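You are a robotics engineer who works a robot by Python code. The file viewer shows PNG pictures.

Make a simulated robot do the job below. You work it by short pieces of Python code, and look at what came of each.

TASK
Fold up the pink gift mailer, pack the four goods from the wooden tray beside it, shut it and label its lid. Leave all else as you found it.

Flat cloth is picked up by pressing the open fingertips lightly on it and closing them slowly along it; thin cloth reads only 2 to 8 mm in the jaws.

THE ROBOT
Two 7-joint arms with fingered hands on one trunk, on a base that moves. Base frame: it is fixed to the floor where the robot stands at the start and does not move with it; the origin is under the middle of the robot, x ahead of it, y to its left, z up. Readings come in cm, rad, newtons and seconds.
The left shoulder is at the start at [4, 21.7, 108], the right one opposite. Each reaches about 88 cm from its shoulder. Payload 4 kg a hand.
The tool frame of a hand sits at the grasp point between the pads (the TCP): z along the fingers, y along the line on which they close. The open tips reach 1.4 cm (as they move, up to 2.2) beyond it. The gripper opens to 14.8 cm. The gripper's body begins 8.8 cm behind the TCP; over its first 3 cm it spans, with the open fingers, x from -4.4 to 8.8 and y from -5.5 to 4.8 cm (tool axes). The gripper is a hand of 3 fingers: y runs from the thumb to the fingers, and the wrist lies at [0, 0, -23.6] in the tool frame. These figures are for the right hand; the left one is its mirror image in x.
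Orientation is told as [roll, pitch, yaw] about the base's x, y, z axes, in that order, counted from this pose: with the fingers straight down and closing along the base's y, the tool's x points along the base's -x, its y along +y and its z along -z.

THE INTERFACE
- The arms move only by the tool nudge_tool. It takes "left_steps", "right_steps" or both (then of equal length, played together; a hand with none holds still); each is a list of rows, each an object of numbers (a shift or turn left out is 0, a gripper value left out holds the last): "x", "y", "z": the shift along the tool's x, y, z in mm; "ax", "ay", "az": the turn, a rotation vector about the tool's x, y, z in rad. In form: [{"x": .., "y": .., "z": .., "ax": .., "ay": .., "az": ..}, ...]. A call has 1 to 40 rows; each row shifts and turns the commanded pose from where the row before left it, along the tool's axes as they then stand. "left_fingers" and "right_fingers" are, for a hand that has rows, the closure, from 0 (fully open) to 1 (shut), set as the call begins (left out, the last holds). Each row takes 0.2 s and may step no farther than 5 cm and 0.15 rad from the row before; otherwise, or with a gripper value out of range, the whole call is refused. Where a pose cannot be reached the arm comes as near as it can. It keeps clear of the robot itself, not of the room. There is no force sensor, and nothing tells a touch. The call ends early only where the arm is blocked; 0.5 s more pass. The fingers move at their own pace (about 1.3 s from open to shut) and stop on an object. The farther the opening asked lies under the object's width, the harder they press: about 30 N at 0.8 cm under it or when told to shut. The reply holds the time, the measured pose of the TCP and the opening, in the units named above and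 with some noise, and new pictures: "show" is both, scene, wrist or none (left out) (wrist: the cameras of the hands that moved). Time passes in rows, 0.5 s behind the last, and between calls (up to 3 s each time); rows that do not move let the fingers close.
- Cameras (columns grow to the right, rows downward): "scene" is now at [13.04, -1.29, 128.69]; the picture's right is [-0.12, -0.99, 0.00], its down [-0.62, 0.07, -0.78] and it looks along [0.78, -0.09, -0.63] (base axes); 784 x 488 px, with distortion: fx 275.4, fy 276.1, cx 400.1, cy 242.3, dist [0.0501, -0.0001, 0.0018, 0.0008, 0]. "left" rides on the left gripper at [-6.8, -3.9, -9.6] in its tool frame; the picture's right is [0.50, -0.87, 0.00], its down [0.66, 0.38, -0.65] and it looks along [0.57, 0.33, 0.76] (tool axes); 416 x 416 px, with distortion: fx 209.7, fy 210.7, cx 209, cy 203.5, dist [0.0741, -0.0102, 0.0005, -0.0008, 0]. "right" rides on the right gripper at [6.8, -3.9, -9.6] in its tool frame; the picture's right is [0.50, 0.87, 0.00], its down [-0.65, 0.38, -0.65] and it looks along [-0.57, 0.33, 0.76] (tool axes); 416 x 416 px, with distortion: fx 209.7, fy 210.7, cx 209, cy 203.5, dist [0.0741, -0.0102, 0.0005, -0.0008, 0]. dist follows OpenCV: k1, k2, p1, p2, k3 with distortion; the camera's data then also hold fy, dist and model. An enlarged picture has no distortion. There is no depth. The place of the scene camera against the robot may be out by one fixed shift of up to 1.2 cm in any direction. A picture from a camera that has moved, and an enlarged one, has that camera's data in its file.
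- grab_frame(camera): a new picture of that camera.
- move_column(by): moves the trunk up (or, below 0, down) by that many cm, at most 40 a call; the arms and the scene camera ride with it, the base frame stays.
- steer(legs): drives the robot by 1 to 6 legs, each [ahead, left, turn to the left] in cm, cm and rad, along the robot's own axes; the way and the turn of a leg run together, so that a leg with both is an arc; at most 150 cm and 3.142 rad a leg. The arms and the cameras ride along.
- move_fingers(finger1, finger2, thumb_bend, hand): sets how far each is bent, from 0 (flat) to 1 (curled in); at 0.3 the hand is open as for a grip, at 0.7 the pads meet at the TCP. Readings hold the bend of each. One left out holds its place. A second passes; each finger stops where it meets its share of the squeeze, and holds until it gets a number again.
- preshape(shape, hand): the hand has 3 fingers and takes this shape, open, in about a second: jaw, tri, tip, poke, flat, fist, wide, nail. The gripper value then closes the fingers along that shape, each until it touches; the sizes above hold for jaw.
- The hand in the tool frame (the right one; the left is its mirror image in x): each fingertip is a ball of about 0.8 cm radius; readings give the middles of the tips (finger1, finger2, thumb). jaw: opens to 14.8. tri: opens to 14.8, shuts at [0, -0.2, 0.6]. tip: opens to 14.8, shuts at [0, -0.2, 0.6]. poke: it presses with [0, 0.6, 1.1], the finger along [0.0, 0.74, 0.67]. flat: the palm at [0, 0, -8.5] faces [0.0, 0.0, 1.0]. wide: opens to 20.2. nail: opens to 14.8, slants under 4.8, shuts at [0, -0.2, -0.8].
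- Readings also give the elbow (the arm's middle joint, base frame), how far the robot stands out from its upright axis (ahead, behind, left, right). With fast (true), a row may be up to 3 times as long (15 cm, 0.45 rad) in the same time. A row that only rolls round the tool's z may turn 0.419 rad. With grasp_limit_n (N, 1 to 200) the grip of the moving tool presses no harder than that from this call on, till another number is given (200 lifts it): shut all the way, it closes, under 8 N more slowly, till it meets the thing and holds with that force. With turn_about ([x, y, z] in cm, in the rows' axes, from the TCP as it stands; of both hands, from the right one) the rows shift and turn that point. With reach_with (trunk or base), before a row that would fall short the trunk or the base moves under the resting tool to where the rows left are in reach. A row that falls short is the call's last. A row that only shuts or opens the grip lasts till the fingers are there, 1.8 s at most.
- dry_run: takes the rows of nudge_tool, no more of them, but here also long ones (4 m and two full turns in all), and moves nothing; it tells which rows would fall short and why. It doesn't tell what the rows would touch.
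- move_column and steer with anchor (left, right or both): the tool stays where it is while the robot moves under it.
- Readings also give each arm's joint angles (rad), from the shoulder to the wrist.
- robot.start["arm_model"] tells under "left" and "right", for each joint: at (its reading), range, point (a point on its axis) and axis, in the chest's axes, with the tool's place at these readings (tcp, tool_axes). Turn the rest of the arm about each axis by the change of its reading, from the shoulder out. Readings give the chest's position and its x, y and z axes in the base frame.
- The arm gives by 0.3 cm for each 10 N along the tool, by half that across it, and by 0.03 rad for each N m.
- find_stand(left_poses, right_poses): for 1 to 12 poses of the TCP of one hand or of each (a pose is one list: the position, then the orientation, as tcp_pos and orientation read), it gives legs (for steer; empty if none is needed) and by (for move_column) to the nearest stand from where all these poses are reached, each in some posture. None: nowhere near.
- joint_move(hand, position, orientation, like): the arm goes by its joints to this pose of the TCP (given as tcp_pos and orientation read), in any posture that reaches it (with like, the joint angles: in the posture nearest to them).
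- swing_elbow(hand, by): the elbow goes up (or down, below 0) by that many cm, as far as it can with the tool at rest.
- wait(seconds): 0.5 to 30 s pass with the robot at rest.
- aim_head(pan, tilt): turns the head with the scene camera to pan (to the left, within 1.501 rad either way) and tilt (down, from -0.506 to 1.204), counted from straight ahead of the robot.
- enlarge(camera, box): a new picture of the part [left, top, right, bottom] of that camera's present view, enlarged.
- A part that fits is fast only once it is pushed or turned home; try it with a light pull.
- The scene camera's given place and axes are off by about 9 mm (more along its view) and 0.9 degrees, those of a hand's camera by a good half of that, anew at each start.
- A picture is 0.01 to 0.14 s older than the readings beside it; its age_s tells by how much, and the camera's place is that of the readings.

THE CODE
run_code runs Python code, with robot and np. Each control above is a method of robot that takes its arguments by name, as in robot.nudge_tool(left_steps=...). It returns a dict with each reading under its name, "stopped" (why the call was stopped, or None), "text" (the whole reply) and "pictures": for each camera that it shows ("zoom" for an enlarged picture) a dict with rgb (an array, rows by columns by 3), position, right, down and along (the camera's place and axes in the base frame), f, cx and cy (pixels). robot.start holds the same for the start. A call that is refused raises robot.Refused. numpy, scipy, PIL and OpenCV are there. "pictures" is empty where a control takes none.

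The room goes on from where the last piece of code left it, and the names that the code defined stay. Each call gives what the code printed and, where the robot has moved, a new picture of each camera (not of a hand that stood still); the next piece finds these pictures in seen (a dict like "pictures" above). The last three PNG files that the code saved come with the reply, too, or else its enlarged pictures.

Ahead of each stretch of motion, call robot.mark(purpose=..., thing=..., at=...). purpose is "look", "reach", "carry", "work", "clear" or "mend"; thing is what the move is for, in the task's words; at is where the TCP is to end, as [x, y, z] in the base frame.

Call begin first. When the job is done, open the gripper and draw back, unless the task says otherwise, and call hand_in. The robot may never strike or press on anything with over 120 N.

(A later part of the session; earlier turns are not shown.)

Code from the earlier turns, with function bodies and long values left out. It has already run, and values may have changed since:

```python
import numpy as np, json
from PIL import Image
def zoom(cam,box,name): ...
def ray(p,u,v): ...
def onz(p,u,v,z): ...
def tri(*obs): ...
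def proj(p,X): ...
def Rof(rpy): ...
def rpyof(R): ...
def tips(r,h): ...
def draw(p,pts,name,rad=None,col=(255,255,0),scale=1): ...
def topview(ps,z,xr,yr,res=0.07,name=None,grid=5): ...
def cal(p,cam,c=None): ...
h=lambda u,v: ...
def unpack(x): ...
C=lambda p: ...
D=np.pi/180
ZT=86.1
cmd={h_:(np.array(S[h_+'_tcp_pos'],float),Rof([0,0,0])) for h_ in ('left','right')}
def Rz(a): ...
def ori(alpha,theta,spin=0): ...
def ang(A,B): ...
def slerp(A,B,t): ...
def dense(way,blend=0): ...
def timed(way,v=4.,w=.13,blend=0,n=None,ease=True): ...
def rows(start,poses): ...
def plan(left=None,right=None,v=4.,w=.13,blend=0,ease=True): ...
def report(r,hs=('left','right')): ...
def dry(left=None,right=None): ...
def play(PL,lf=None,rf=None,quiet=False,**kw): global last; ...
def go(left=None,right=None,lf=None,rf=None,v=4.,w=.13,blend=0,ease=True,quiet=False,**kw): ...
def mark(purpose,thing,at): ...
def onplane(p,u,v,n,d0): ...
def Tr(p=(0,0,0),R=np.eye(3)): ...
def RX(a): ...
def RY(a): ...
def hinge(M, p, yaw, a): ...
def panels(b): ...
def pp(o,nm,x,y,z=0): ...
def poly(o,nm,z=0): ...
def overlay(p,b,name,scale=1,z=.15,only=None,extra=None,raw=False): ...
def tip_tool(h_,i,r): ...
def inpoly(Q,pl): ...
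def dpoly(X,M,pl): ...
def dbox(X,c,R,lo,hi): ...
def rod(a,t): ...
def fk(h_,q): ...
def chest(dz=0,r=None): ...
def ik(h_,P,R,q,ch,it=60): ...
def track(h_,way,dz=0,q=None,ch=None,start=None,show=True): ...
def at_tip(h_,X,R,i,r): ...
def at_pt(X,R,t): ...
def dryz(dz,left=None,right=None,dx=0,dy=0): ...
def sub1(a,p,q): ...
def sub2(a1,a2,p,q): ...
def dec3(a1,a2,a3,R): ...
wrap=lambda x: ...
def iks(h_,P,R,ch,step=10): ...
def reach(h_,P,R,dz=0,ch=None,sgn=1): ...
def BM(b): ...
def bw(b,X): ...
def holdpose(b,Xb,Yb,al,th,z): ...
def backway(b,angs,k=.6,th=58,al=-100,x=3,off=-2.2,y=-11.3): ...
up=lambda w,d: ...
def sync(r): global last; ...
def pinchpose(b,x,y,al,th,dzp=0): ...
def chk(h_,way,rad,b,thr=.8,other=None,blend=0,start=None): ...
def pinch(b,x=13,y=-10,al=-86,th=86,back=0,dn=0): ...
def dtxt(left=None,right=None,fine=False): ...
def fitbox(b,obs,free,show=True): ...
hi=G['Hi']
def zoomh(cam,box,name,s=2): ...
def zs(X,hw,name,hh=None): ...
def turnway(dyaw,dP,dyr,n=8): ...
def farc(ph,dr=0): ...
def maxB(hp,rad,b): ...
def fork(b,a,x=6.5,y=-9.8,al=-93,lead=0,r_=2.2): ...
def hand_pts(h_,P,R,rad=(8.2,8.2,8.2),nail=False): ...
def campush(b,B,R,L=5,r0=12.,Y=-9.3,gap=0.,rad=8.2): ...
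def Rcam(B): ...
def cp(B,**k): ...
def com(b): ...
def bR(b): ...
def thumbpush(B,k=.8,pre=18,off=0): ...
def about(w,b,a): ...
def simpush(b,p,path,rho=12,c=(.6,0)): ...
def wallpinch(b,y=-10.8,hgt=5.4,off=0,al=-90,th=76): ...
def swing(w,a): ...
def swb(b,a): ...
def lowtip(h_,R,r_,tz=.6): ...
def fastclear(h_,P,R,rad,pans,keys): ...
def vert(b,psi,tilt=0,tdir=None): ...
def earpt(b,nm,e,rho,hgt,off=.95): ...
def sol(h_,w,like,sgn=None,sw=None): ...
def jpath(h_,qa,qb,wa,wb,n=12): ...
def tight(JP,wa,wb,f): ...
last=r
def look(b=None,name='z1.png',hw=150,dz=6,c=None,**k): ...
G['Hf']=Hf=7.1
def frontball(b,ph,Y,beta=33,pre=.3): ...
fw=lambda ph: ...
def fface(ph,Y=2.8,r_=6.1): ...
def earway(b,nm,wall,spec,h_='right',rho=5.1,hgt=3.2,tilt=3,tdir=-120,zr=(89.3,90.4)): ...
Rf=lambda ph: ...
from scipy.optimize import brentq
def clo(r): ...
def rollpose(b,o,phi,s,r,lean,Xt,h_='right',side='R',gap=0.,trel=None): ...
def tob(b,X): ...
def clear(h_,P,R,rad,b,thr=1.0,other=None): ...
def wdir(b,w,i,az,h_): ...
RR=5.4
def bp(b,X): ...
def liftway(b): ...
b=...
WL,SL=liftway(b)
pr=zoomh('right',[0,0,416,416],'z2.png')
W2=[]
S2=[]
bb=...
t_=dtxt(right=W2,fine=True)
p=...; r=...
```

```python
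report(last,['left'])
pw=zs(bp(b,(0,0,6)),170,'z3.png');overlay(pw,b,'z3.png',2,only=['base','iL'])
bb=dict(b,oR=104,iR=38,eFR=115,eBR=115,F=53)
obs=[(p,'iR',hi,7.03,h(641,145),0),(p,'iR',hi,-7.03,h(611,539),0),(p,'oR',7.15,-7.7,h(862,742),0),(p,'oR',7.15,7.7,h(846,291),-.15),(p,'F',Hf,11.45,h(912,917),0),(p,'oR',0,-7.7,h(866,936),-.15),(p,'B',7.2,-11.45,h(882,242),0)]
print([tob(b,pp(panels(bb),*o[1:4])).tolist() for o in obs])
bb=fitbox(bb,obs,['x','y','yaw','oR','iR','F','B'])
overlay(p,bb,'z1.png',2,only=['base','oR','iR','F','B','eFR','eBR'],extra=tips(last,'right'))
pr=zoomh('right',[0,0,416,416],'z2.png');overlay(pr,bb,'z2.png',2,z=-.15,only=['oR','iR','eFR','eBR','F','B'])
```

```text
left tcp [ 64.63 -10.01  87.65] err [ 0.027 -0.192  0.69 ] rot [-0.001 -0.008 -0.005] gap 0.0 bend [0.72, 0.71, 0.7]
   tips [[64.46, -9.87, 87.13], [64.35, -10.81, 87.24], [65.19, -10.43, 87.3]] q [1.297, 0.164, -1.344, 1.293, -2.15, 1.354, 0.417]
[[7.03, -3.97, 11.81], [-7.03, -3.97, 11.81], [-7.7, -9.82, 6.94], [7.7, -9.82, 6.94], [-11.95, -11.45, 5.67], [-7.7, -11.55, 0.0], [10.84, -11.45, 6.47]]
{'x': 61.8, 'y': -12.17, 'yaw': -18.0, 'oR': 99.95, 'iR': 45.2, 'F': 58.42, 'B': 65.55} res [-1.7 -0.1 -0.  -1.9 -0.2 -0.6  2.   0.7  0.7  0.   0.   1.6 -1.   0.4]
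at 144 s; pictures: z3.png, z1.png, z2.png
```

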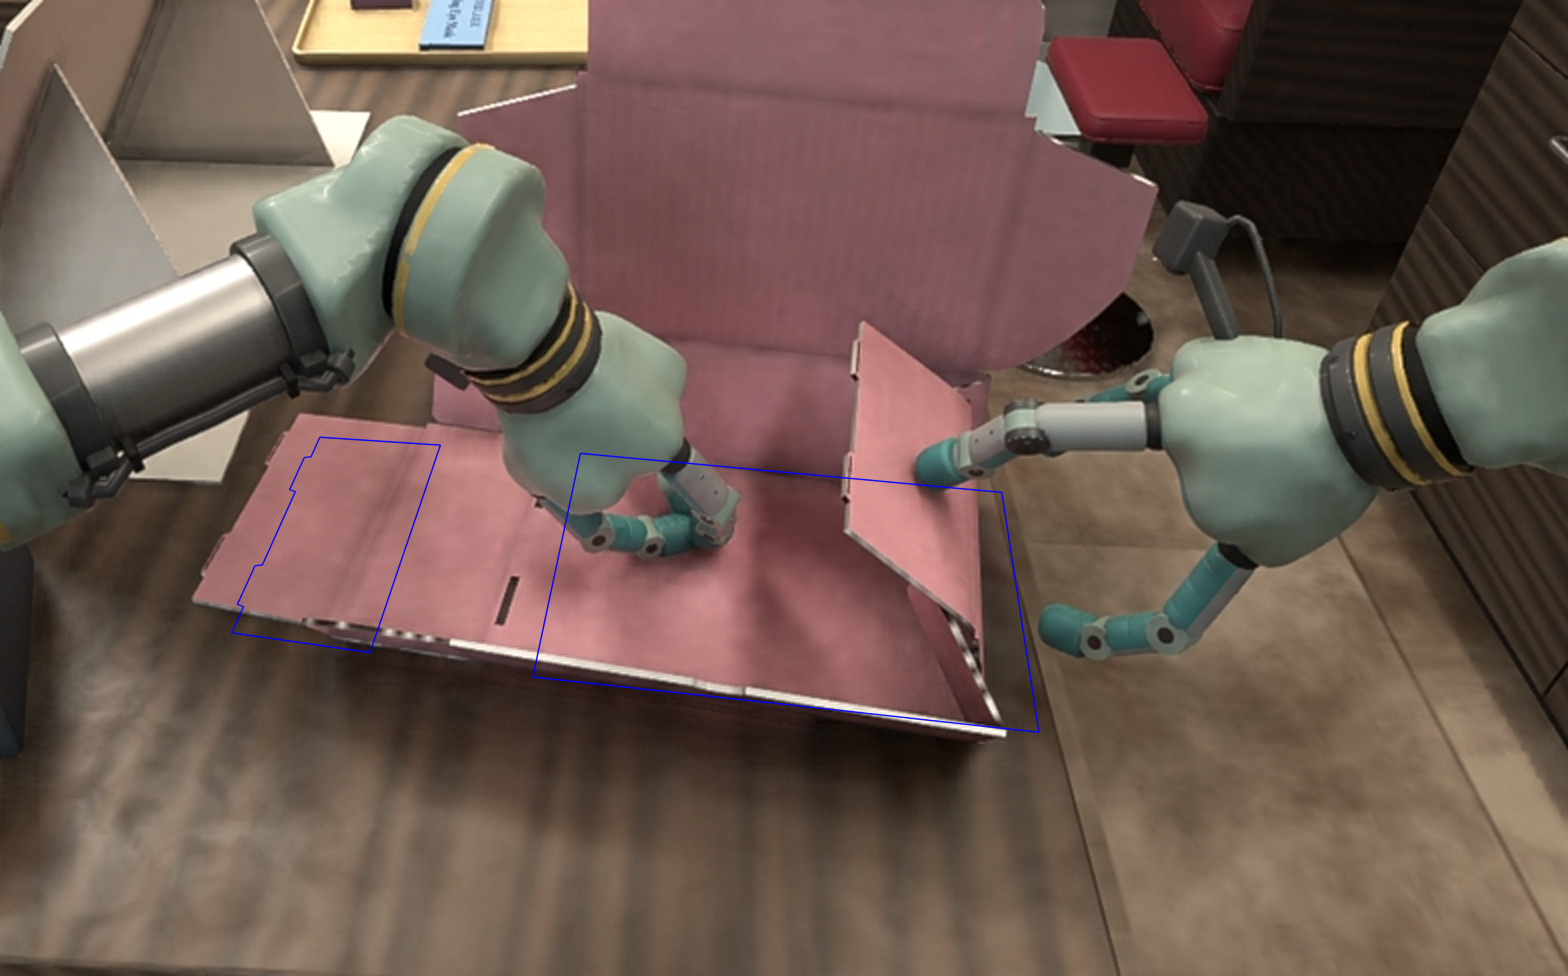

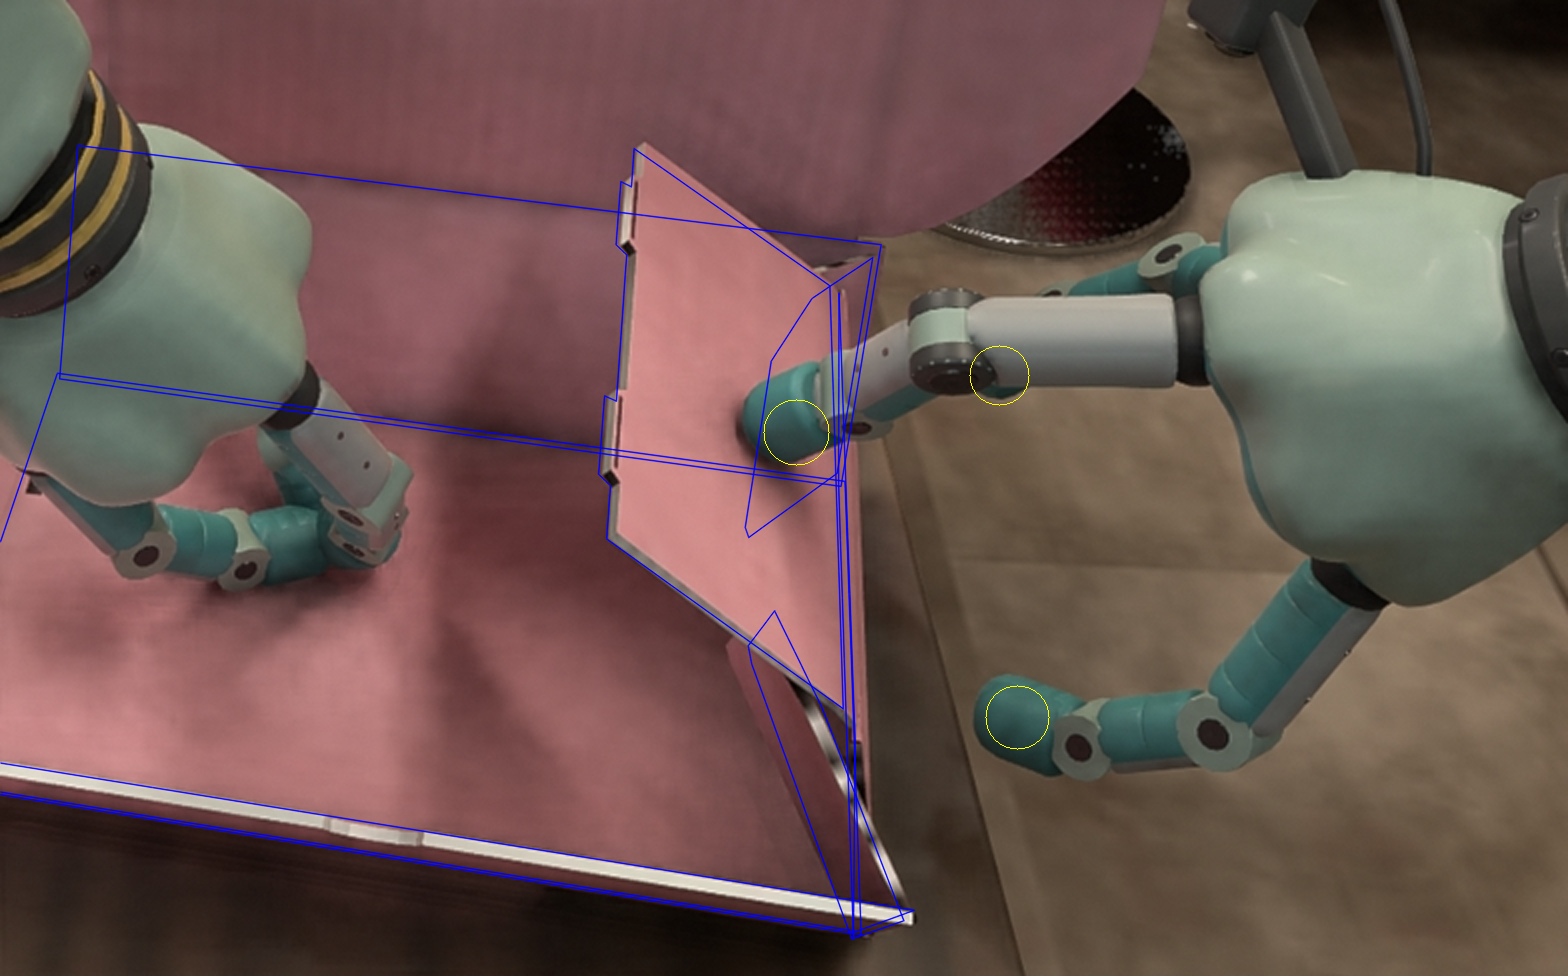

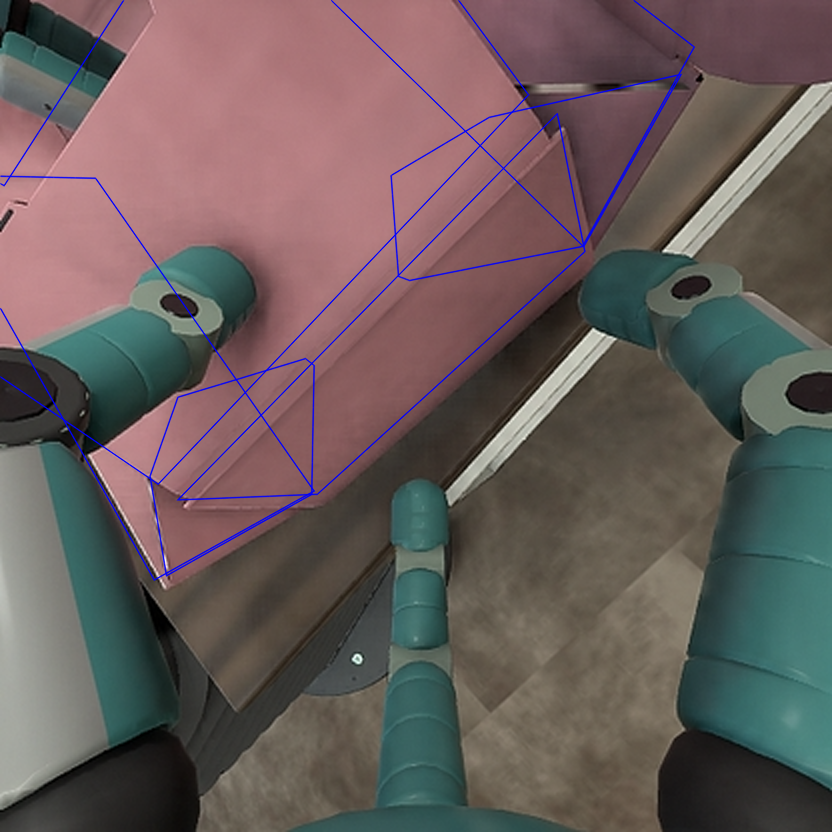

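```python
obs2=obs+[(pw,'iL',hi,7.03,h(193,600)),(pw,'iL',hi,-7.03,h(300,415))]
bb=fitbox(dict(bb,eFR=117,eBR=117),obs2,['x','y','yaw','oR','iR','F','B'])
b=dict(bb);BOX=dict(b)
tp=tips(last,'right');print([tob(b,x).tolist() for x in tp],last['right_fingertips'])
M_=panels(b)['iR'][0];print('thumb in iR frame',np.round(M_[:3,:3].T@(tp[2]-M_[:3,3]),2))
print('cmd thumb',tob(b,cmd['right'][0]+cmd['right'][1]@tip_tool('right',2,RR)))
print('left tips',[tob(b,x).tolist() for x in tips(last,'left')])
w,bb2,t,hs,Tt=rollpose(b,91,87,4.7,RR,22,-1.0,gap=.05);print(t,hs,tob(b,Tt))
```

```text
{'x': 61.83, 'y': -12.2, 'yaw': -18.13, 'oR': 100.05, 'iR': 45.22, 'F': 58.37, 'B': 64.96} res [-1.4 -0.2 -0.4 -2.1 -0.4 -0.8  2.5  0.7  0.5  0.   0.1  1.5 -0.3  0.1 -0.7  0.6 -0.4  0.4]
[[5.92, -14.34, 6.36], [-2.69, -14.93, 2.92], [-0.9, -8.51, 9.64]] [[4.66, 2.75, 0.63], [-4.63, 2.68, 0.56], [-0.02, -5.58, 0.58]]
thumb in iR frame [ 2.26 -0.9  -0.82]
cmd thumb [-0.77 -8.65  9.15]
left tips [[1.78, 3.03, 0.83], [1.96, 2.1, 0.94], [2.64, 2.73, 1.0]]
40.49109783217632 [5.8 2.3] [-1.   -6.24  8.8 ]
at 144 s; pictures: none, as the robot has not moved
```

```python
RR=4.2
w,bb2,t,hs,Tt=rollpose(b,90,86,2.45,RR,22,-.9,gap=.05);print(t,hs,tob(b,Tt),tob(b,w[0]),tob(b,cmd['right'][0]),ang(w[1],cmd['right'][1]))
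w=up(w,-.4)
print(clear('right',*w,(RR,)*3,dict(bb2,B=82,L=36,F=85,eFR=92,eBR=92),1.0))
t_=dtxt(right=[w],fine=True);print(t_)
if t_.startswith('every'):
    mark('work','pink gift mailer: right inner wall',w[0])
    r=go(right=[w],rf=clo(RR),v=.7,w=.06)
    print(r['right_fingertips'],[tob(b,x).tolist() for x in tips(r,'right')]);report(r,['left'])
    p=look(bb2,'z1.png',90,c=bp(b,(0,-7,6)),extra=tips(r,'right'),only=['base','oR','iR','F','B'])
    pl=robot.grab_frame(camera='left')['pictures']['left'];Image.fromarray(pl['rgb']).resize((832,832),Image.BICUBIC).save('z2.png')
```

```text
51.87762197523015 [5.6 2.9] [-0.9  -8.66  8.82] [  0.2  -11.73   6.1 ] [  0.66 -13.07   6.34] 0.18731253850382595
{'eFR': ('f1t', 0.34), 'eBR': ('f0t', 0.29), 'oR': ('f0t', 0.05), 'iR': ('f2t', -0.4), 'dR': ('cam', -0.78)}
every row is in reach
right tcp [ 58.28 -23.4   91.77] err [-0.09   0.006 -0.227] rot [ 0.002 -0.002  0.002] gap 6.68 bend [0.52, 0.52, 0.52]
   tips [[61.87, -25.4, 91.23], [55.56, -23.4, 88.54], [58.23, -20.2, 94.39]] q [1.745, 1.182, -2.136, 1.936, -1.052, 0.321, -1.351]
[[3.53, 2.07, 0.62], [-3.61, 2.11, 0.58], [0.02, -4.08, 0.65]] [[4.14, -12.53, 4.93], [-2.47, -12.59, 2.24], [-0.93, -8.73, 8.09]]
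left tcp [ 64.63 -10.01  87.65] err [ 0.027 -0.192  0.69 ] rot [ 0.    -0.006 -0.006] gap 0.0 bend [0.72, 0.71, 0.7]
   tips [[64.46, -9.87, 87.13], [64.34, -10.81, 87.24], [65.19, -10.43, 87.3]] q [1.304, 0.166, -1.344, 1.297, -2.149, 1.361, 0.419]
at 146 s; pictures: scene, right, z1.png, z2.png
```

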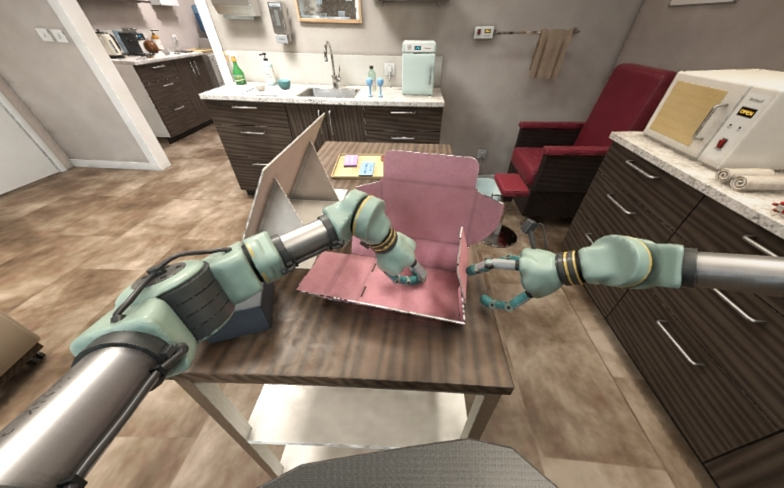

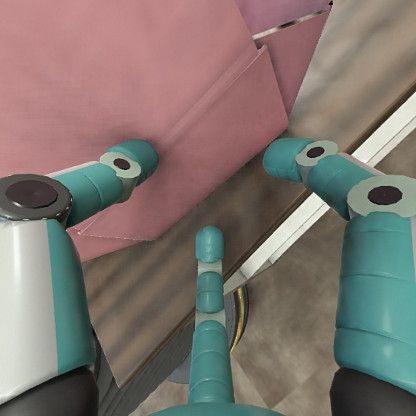

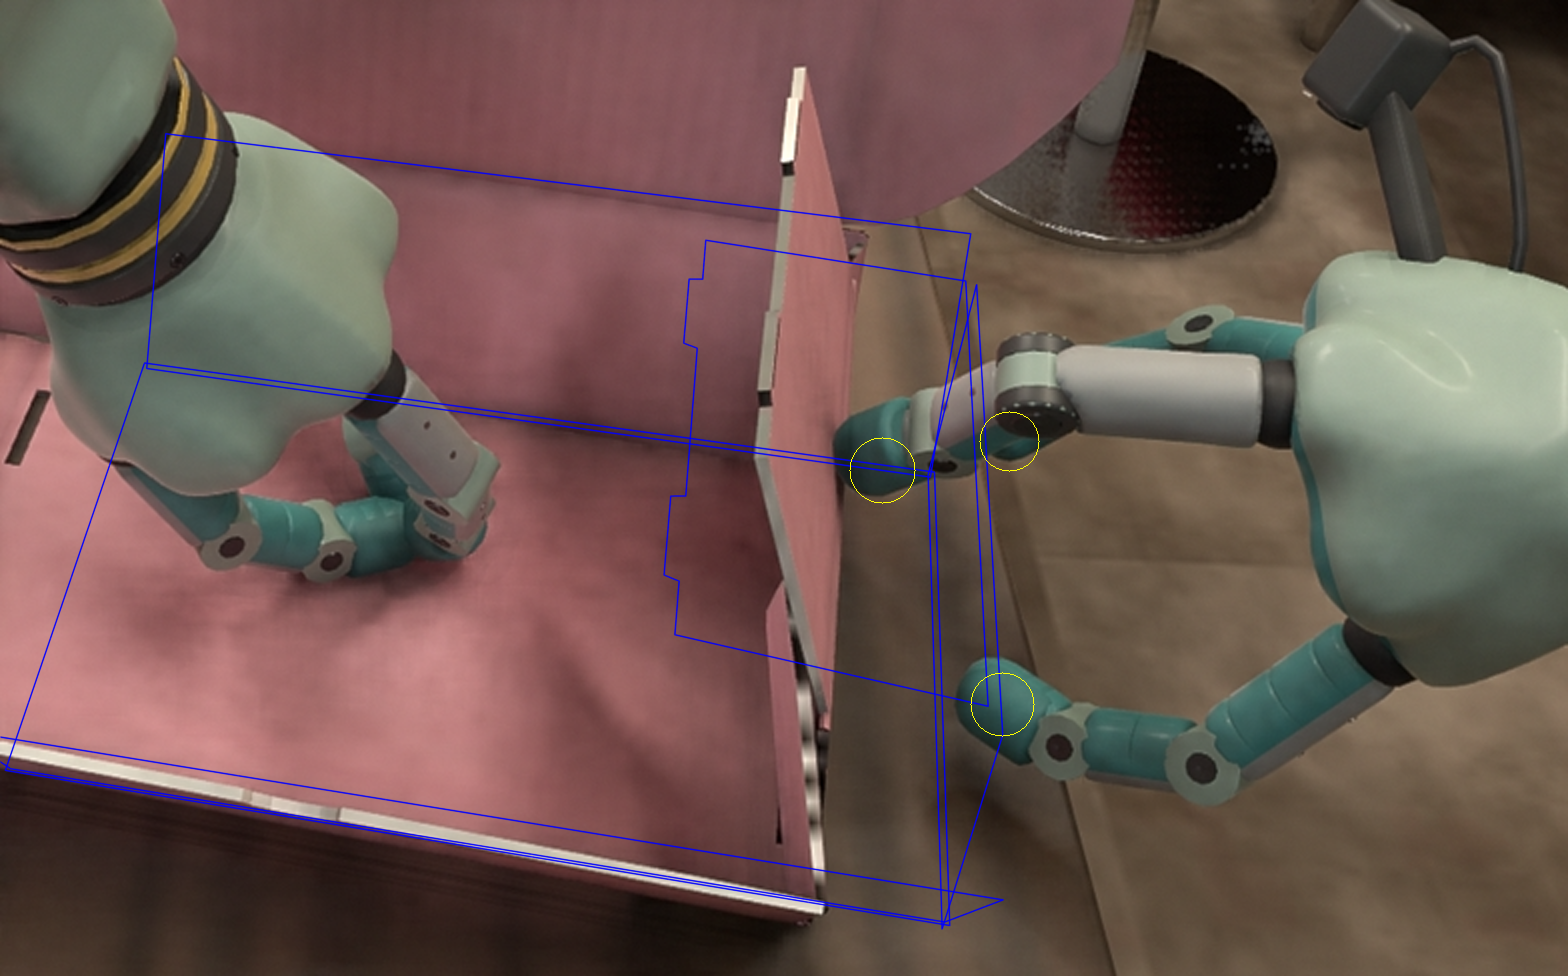

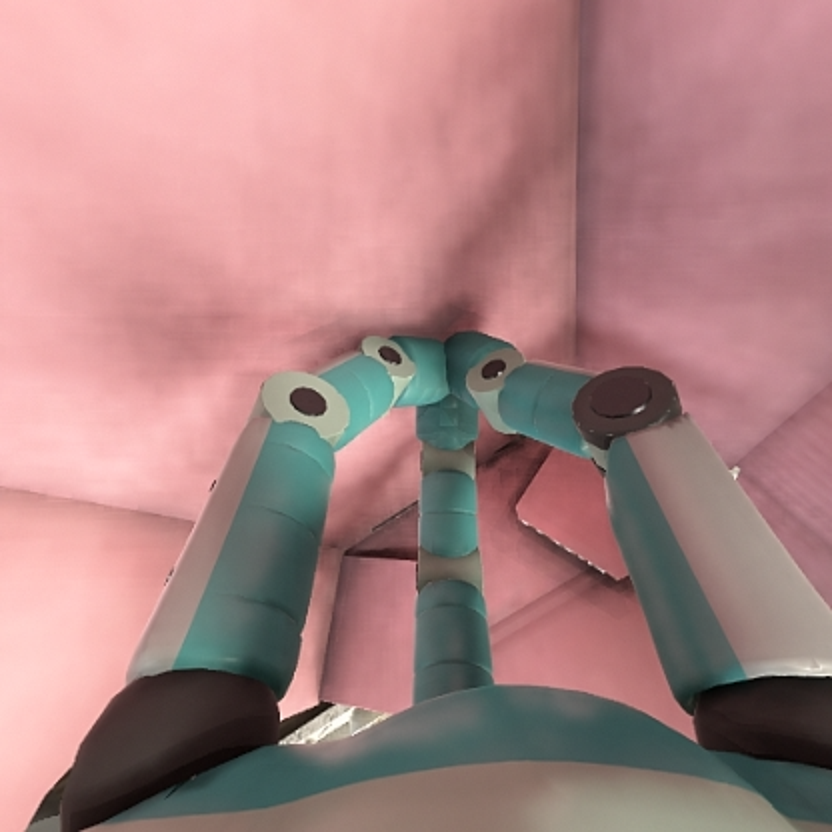

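```python
pw0=pw
pw=zs(bp(b,(0,0,6)),170,'z3.png');overlay(pw,b,'z3.png',2,only=['base','iL'])
pe=zs([72,14,86],50,'z2.png');overlay(pe,b,'z2.png',2,only=['iL'],extra=[np.array([71.9,14.6,ZT])])
```

```text
at 146 s; pictures: z3.png, z2.png
```

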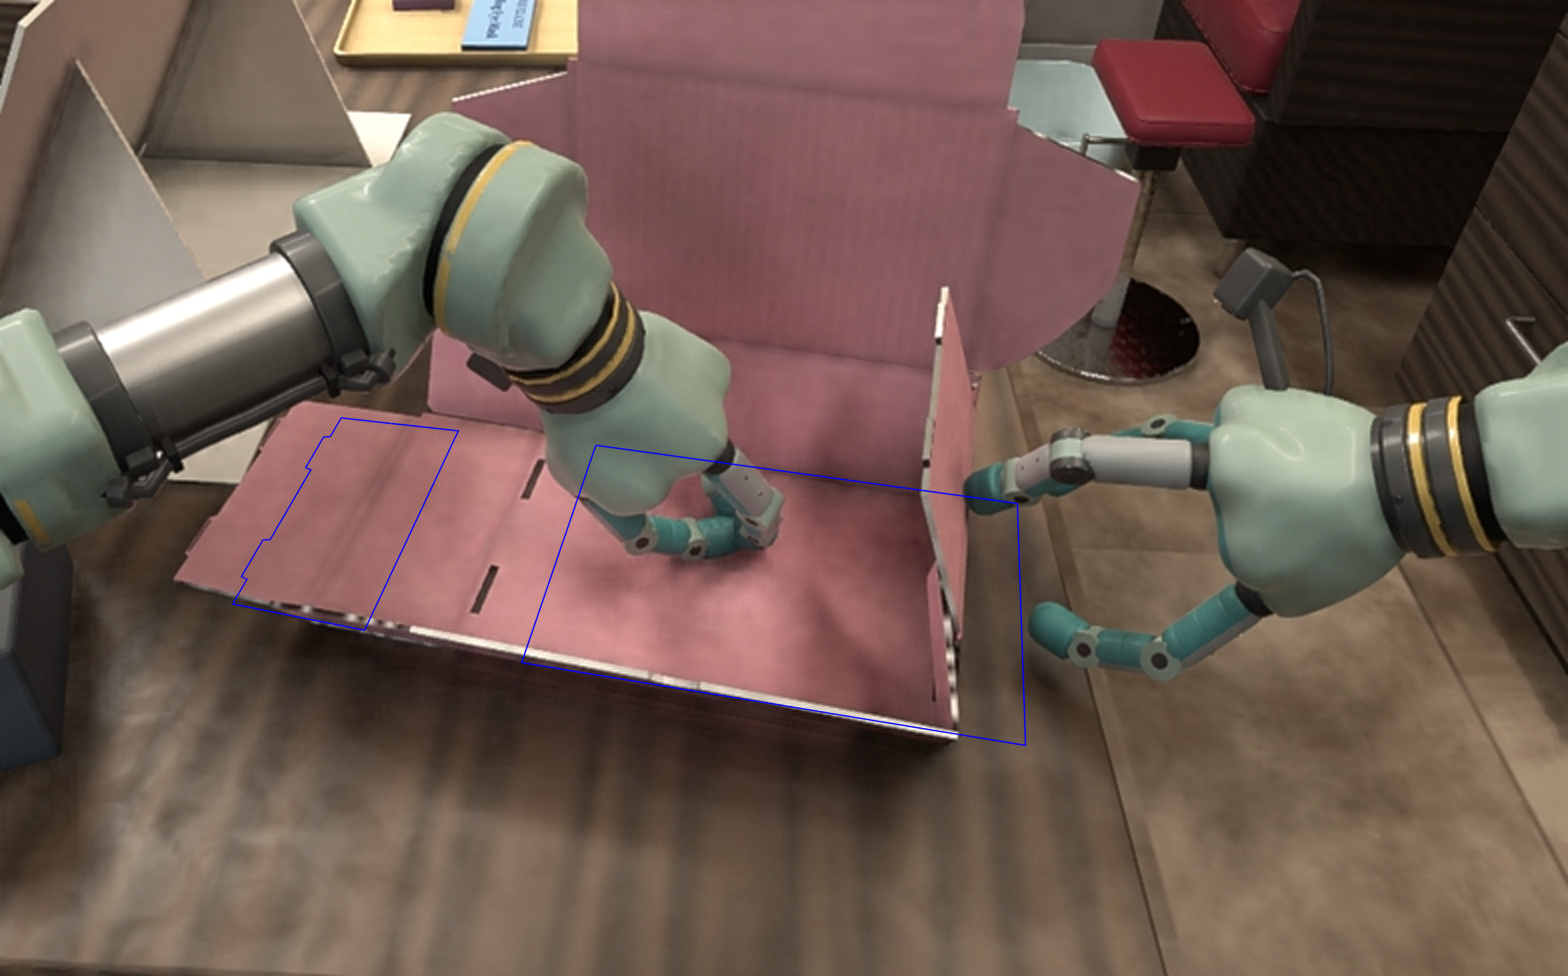

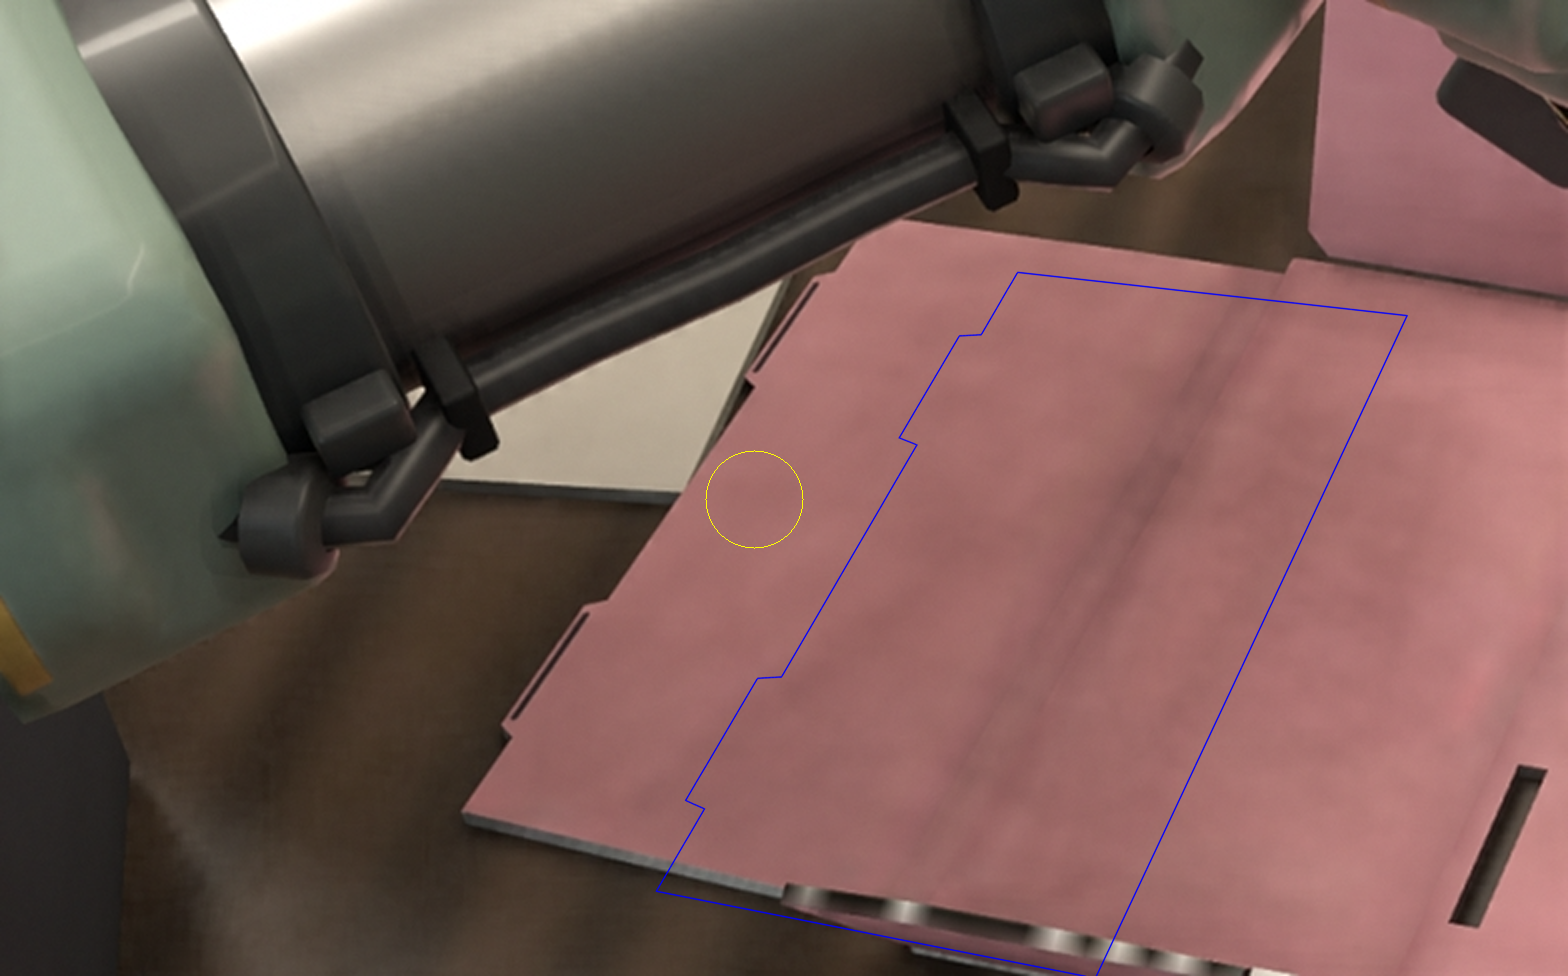

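```python
print('before',onz(pw0,h(220,482),ZT+.2),onz(pw0,h(368,113),ZT+.2),onz(pw0,h(332,165),ZT+.3))
print('after ',onz(pe,h(683,494),ZT+.2),onz(pw,h(410,115),ZT+.2),onz(pw,h(371,167),ZT+.3))
bb=dict(b,oR=90,iR=15,eFR=92,eBR=92)
obs=[(p,'iR',hi,7.03,h(800,69),0),(p,'iR',hi,-7.03,h(762,457),0),(p,'oR',7.15,-7.7,h(826,722),0),(p,'F',Hf,11.45,h(822,908),0),(p,'B',7.2,-11.45,h(866,232),0),(pe,'iL',hi,7.03,h(463,813)),(pw,'eBL',7.15,.7,h(428,408))]
bb=fitbox(bb,obs,['x','y','yaw','oR','iR','F','B'])
overlay(pw,bb,'z3.png',2)
print([tob(bb,x).tolist() for x in tips(last,'right')],[tob(bb,x).tolist() for x in tips(last,'left')])
```

```text
Traceback (most recent call last):
  File "code97", line 1, in <module>
    print('before',onz(pw0,h(220,482),ZT+.2),onz(pw0,h(368,113),ZT+.2),onz(pw0,h(332,165),ZT+.3))
                   ~~~^^^^^^^^^^^^^^^^^^^^^^
TypeError: onz() missing 1 required positional argument: 'z'
at 146 s; pictures: none, as the robot has not moved
```

```python
print('before',onz(pw0,*h(220,482),ZT+.2),onz(pw0,*h(368,113),ZT+.2),onz(pw0,*h(332,165),ZT+.3))
print('after ',onz(pe,*h(683,494),ZT+.2),onz(pw,*h(410,115),ZT+.2),onz(pw,*h(371,167),ZT+.3))
bb=dict(b,oR=90,iR=15,eFR=92,eBR=92)
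obs=[(p,'iR',hi,7.03,h(800,69),0),(p,'iR',hi,-7.03,h(762,457),0),(p,'oR',7.15,-7.7,h(826,722),0),(p,'F',Hf,11.45,h(822,908),0),(p,'B',7.2,-11.45,h(866,232),0),(pe,'iL',hi,7.03,h(463,813))]
bb=fitbox(bb,obs,['x','y','yaw','oR','iR','F','B'])
overlay(pw,bb,'z3.png',2)
print([tob(bb,x).tolist() for x in tips(last,'right')],[tob(bb,x).tolist() for x in tips(last,'left')])
```

```text
before [71.862 14.622 86.3  ] [113.271   7.568  86.3  ] [105.189  10.041  86.4  ]
after  [71.963 15.716 86.3  ] [113.1     7.575  86.3  ] [105.072  10.245  86.4  ]
{'x': 62.67, 'y': -9.07, 'yaw': -20.32, 'oR': 92.97, 'iR': 16.71, 'F': 57.31, 'B': 63.96} res [ 0.2 -2.6 -0.6 -2.2  0.5  3.6  0.3  0.  -0.1  0.  -0.1 -0. ]
[[4.92, -15.59, 4.93], [-1.69, -15.91, 2.24], [-0.29, -11.98, 8.09]] [[1.96, -0.13, 0.83], [2.18, -1.05, 0.94], [2.84, -0.4, 1.0]]
at 146 s; pictures: z3.png
```

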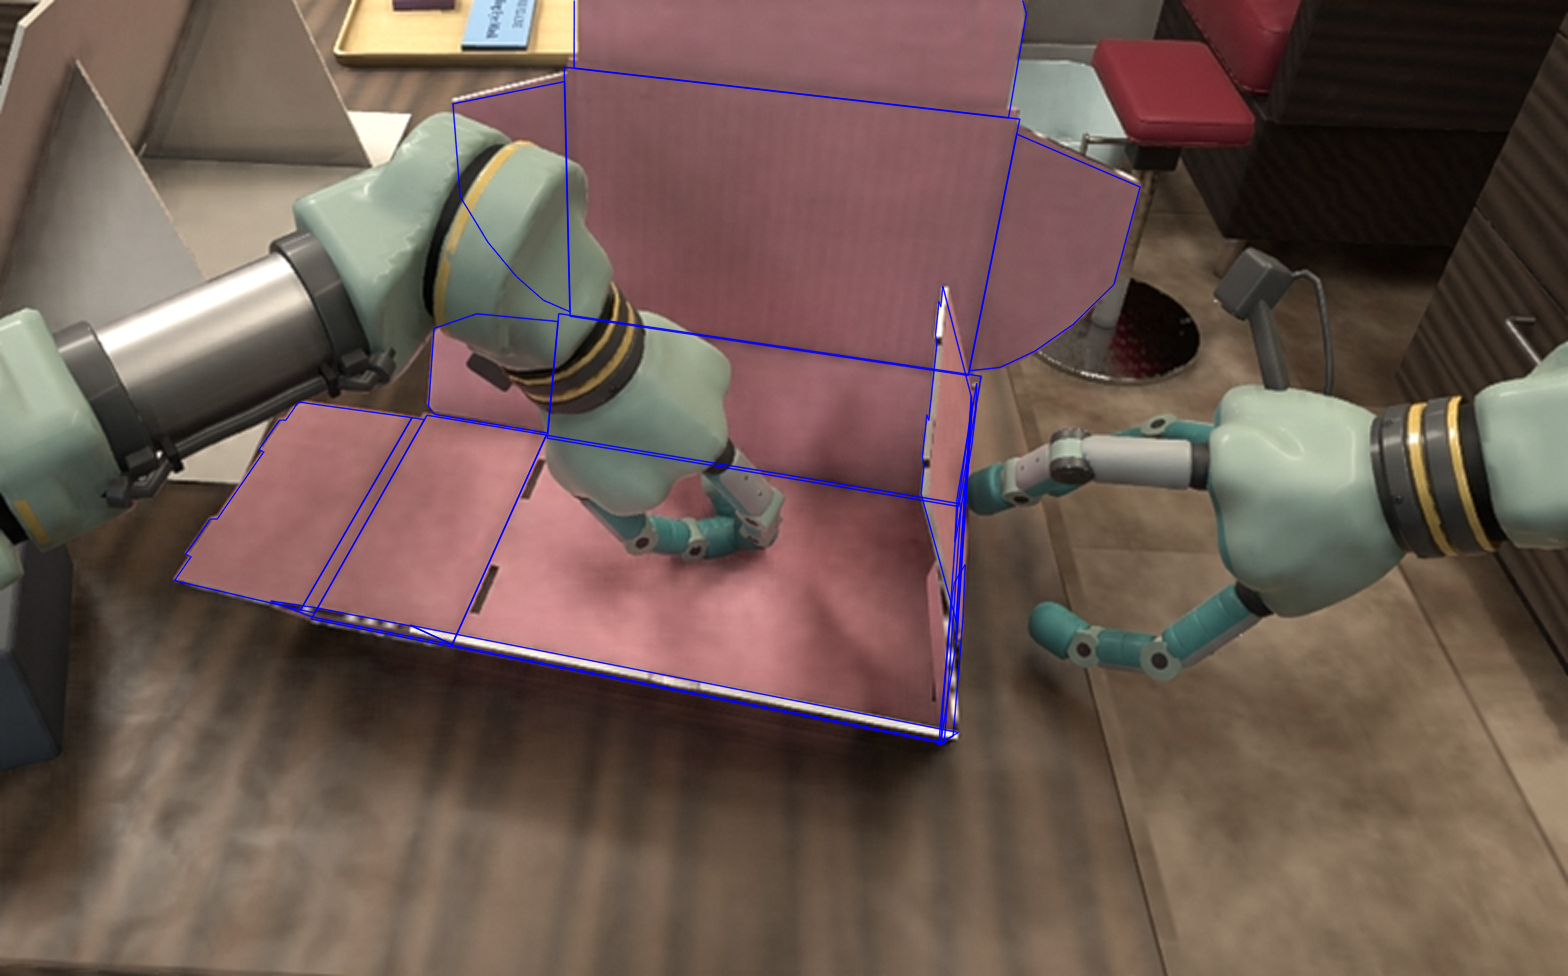

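```python
b=dict(bb,yaw=bb['yaw']+.4);BOX=dict(b)
EA=np.array([71.96,15.7,0]);ER=Rz(-11.2)
RAD=(8.2,3.0,8.2)
def Rt(b,t,psi=0,lean=0):
    Q=Rz(psi)@RY(-lean)
    return wdir(b,Q@[0,-np.sin(t*D),np.cos(t*D)],1,Q@[0,np.cos(t*D),np.sin(t*D)],'right')
def tipsof(h_,w,rad): return [w[0]+w[1]@tip_tool(h_,i,rad[i]) for i in range(3)]
def pawl(b,o,phi,s,Xt,psi=0,gap=0,rad=RAD,t=None,oc=None,lean=0):
    bb=dict(b,oR=o,iR=phi);O=panels(bb);Tt=pp(O,'iR',s,Xt,-.95)
    M=panels(dict(bb,oR=oc or o))['oR'][0]
    def f(t):
        w=at_tip('right',Tt,Rt(b,t,psi,lean),1,rad[1]);x=tipsof('right',w,rad)
        return min((x[i]-M[:3,3])@M[:3,2] for i in (0,2))+.95+gap
    t=t if t is not None else brentq(f,5,110)
    w=at_tip('right',Tt,Rt(b,t,psi,lean),1,rad[1]);return w,bb,t
def show(w,bb,rad=RAD,thr=.4,h_='right'):
    oth='left' if h_=='right' else 'right'
    print([tob(b,x).round(1).tolist() for x in tipsof(h_,w,rad)],clear(h_,*w,rad,bb,thr,(*cmd[oth],ORAD[oth])))
ORAD={'left':(.8,.8,.8),'right':RAD}
w0,b0,t=pawl(b,86,14,5.4,1.,t=76);show(w0,b0);show(w0,b0,(4.2,)*3);print(reach('right',*w0))
Rs=cmd['right'][1];print('turn',ang(Rs,w0[1]))
WS=[(cmd['right'][0]*(1-u)+w0[0]*u+bR(b)@[0,-d,0],slerp(Rs,w0[1],u)) for u,d in ((.25,.3),(.5,.5),(.75,.4),(1,0))]
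for w in WS: show(w,dict(b,oR=88,iR=14),(4.2,)*3,1)
print(dtxt(right=WS,fine=True))
for a in ((90,16,5.5,1.,0,.3),(91,30,5.6,1.,0,.8),(89,50,5.6,1.,0,.6),(87,70,5.5,0,0,.3),(85,87,5.3,-3.,0,0),(85,87,5.3,-3.4,-11,0),(85,90,5.3,-1.2,-11,0),(85,100,5.2,-1.2,-11,0),(85,100,5.2,3.2,11,0),(85,100,5.2,1.3,11,0)):
    w,bq,t=pawl(b,*a);print(a,round(t),reach('right',*w)[:42]);show(w,dict(bq,eFR=95,eBR=95,F=83 if a[3]==-1.2 else 57,B=82 if a[3]==1.3 else 64))
```

```text
[[-6.1, -13.7, 6.5], [1.0, -12.0, 13.4], [8.1, -13.7, 6.5]] {'iR': ('f1t', -0.0)}
[[-2.6, -13.2, 8.4], [1.0, -11.7, 14.5], [4.6, -13.2, 8.4]] {'sR': ('f2t', 0.39), 'iR': ('f1t', -0.08)}
d=48 sw [-10, 160] best 30 mg 0.86 q [0.47, 0.59, 0.03, 1.66, -1.88, 1.68, 0.66]
turn 2.477568851116826
[[3.8, -16.2, 4.2], [-3.1, -14.7, 5.6], [2.1, -12.1, 10.0]] {'iR': ('f2t', -0.14)}
[[1.6, -16.1, 4.2], [-3.0, -13.5, 9.2], [4.1, -12.7, 10.2]] {'iR': ('f2t', 0.49)}
[[-0.9, -15.0, 5.6], [-1.5, -12.4, 12.4], [5.1, -13.2, 9.4]] {'iR': ('f1t', 0.68)}
[[-2.6, -13.2, 8.4], [1.0, -11.7, 14.5], [4.6, -13.2, 8.4]] {'oR': ('f2t', 0.97), 'sR': ('f2t', 0.65), 'iR': ('f1t', 0.41)}
every row is in reach
(90, 16, 5.5, 1.0, 0, 0.3) 74 d=48 sw [0, 160] best 30 mg 0.84 q [0.5, 0
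[[-6.1, -12.8, 6.6], [1.0, -10.8, 13.4], [8.1, -12.8, 6.6]] {'oR': ('f0t', 0.3), 'iR': ('f1t', -0.0)}
(91, 30, 5.6, 1.0, 0, 0.8) 55 d=46 sw [10, 150] best 50 mg 0.77 q [0.75,
[[-6.1, -13.2, 7.3], [1.0, -9.2, 13.2], [8.1, -13.2, 7.3]] {'iR': ('f1t', -0.0)}
(89, 50, 5.6, 1.0, 0, 0.6) 40 d=46 sw [30, 140] best 60 mg 0.76 q [1.04,
[[-6.1, -13.2, 7.7], [1.0, -7.8, 12.2], [8.1, -13.2, 7.7]] {'iR': ('f1t', -0.0)}
(87, 70, 5.5, 0, 0, 0.3) 26 d=46 sw [40, 130] best 80 mg 0.76 q [1.44,
[[-7.1, -13.2, 7.7], [0.0, -6.8, 10.8], [7.1, -13.2, 7.7]] {'iR': ('f1t', -0.0)}
(85, 87, 5.3, -3.0, 0, 0) 24 d=43 sw [50, 130] best 70 mg 0.64 q [1.24,
[[-10.1, -13.1, 6.5], [-3.0, -6.6, 9.4], [4.1, -13.1, 6.5]] {'oR': ('f2t', 0.0), 'sR': ('f2t', 0.15), 'iR': ('f1t', -0.0)}
(85, 87, 5.3, -3.4, -11, 0) 45 d=39 sw [30, 140] best 50 mg 0.44 q [0.69,
[[-11.3, -10.2, 4.4], [-3.4, -6.6, 9.4], [2.6, -12.9, 4.4]] {'F': ('f0m', -0.81), 'eFR': ('f0m', -0.71), 'oR': ('f2t', 0.0), 'iR': ('f1t', -0.0)}
(85, 90, 5.3, -1.2, -11, 0) 44 d=41 sw [30, 140] best 60 mg 0.53 q [0.83,
[[-9.2, -10.2, 4.2], [-1.2, -6.5, 9.1], [4.8, -12.9, 4.2]] {'F': ('f0m', -0.21), 'eFR': ('f0m', -0.21), 'oR': ('f2t', -0.0), 'iR': ('f1t', 0.0)}
(85, 100, 5.2, -1.2, -11, 0) 44 d=41 sw [30, 140] best 60 mg 0.54 q [0.82,
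[[-9.2, -10.1, 3.3], [-1.2, -6.4, 8.2], [4.8, -12.8, 3.3]] {'F': ('f0m', -0.19), 'eFR': ('f0m', -0.19), 'oR': ('f2t', 0.0), 'iR': ('f1t', 0.0)}
(85, 100, 5.2, 3.2, 11, 0) 44 d=52 sw [20, 140] best 70 mg 1.07 q [1.15,
[[-2.8, -12.8, 3.3], [3.2, -6.4, 8.2], [11.2, -10.1, 3.3]] {'B': ('f2m', -0.27), 'eBR': ('f2m', -0.27), 'oR': ('f0t', 0.0), 'iR': ('f1t', 0.0), 'dR': ('f2p', -0.47)}
(85, 100, 5.2, 1.3, 11, 0) 44 d=51 sw [20, 140] best 70 mg 0.97 q [1.12,
[[-4.7, -12.8, 3.3], [1.3, -6.4, 8.2], [9.2, -10.1, 3.3]] {'B': ('f2m', -0.19), 'eBR': ('f2m', -0.19), 'oR': ('f0t', 0.0), 'iR': ('f1t', 0.0), 'dR': ('palm', -0.97)}
at 146 s; pictures: scene
```

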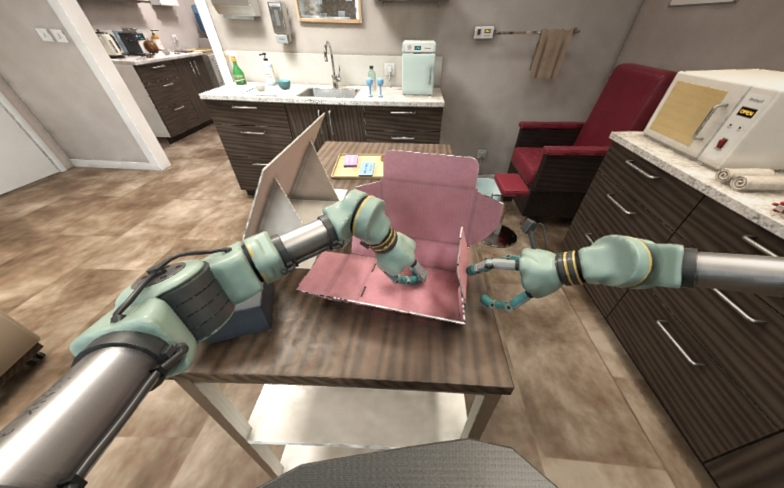

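```python
w0=up(w0,-.6)
WS=[(cmd['right'][0]*(1-u)+w0[0]*u+bR(b)@[0,-d,0],slerp(Rs,w0[1],u)) for u,d in ((.25,.4),(.5,.4),(.75,.3),(1,0))]
mark('mend','pink gift mailer: right inner wall',w0[0])
r=go(left=[up(cmd['left'],-.7)],right=WS,v=2.5,w=.145,blend=.5)
r=robot.move_fingers(hand='right',finger1=.3,finger2=.58,thumb_bend=.3);last=r;report(r);print(r['right_fingertips'],r['left_fingertips'])
p=look(b0,'z1.png',130,c=bp(b,(0,-3,6)),extra=tips(r,'right'),only=['base','oR','iR','F','B','iL'])
```

```text
left tcp [64.64 -9.98 87.6 ] err [ 0.037 -0.162  1.34 ] rot [-0.006 -0.013 -0.008] gap 0.0 bend [0.72, 0.71, 0.7]
   tips [[64.47, -9.85, 87.08], [64.35, -10.79, 87.29], [65.2, -10.4, 87.25]] q [1.292, 0.166, -1.344, 1.292, -2.149, 1.346, 0.412]
right tcp [ 59.05 -21.81  96.12] err [-0.019  0.116 -0.179] rot [-0.002 -0.    -0.006] gap 6.69 bend [0.52, 0.51, 0.52]
   tips [[55.75, -20.48, 94.0], [59.66, -20.31, 100.07], [62.53, -22.97, 93.98]] q [1.618, 1.124, -2.098, 1.674, -0.002, 0.77, -0.159]
left tcp [64.64 -9.98 87.6 ] err [ 0.037 -0.162  1.34 ] rot [-0.006 -0.013 -0.008] gap 0.0 bend [0.72, 0.71, 0.7]
   tips [[64.47, -9.85, 87.08], [64.35, -10.79, 87.29], [65.2, -10.4, 87.25]] q [1.292, 0.166, -1.344, 1.292, -2.149, 1.346, 0.412]
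right tcp [ 59.06 -21.78  96.13] err [-0.009  0.146 -0.169] rot [-0.003 -0.002 -0.005] gap 12.21 bend [0.32, 0.62, 0.33]
   tips [[52.61, -19.7, 92.05], [59.43, -20.68, 98.41], [65.38, -24.47, 92.26]] q [1.618, 1.124, -2.098, 1.674, -0.002, 0.77, -0.159]
[[6.86, 3.87, 0.72], [-2.15, 1.27, 0.57], [-0.08, -7.86, 0.62]] [[-0.29, 0.32, 0.36], [0.64, 0.2, 0.62], [0.04, -0.52, 0.58]]
at 152 s; pictures: scene, right, z1.png
```

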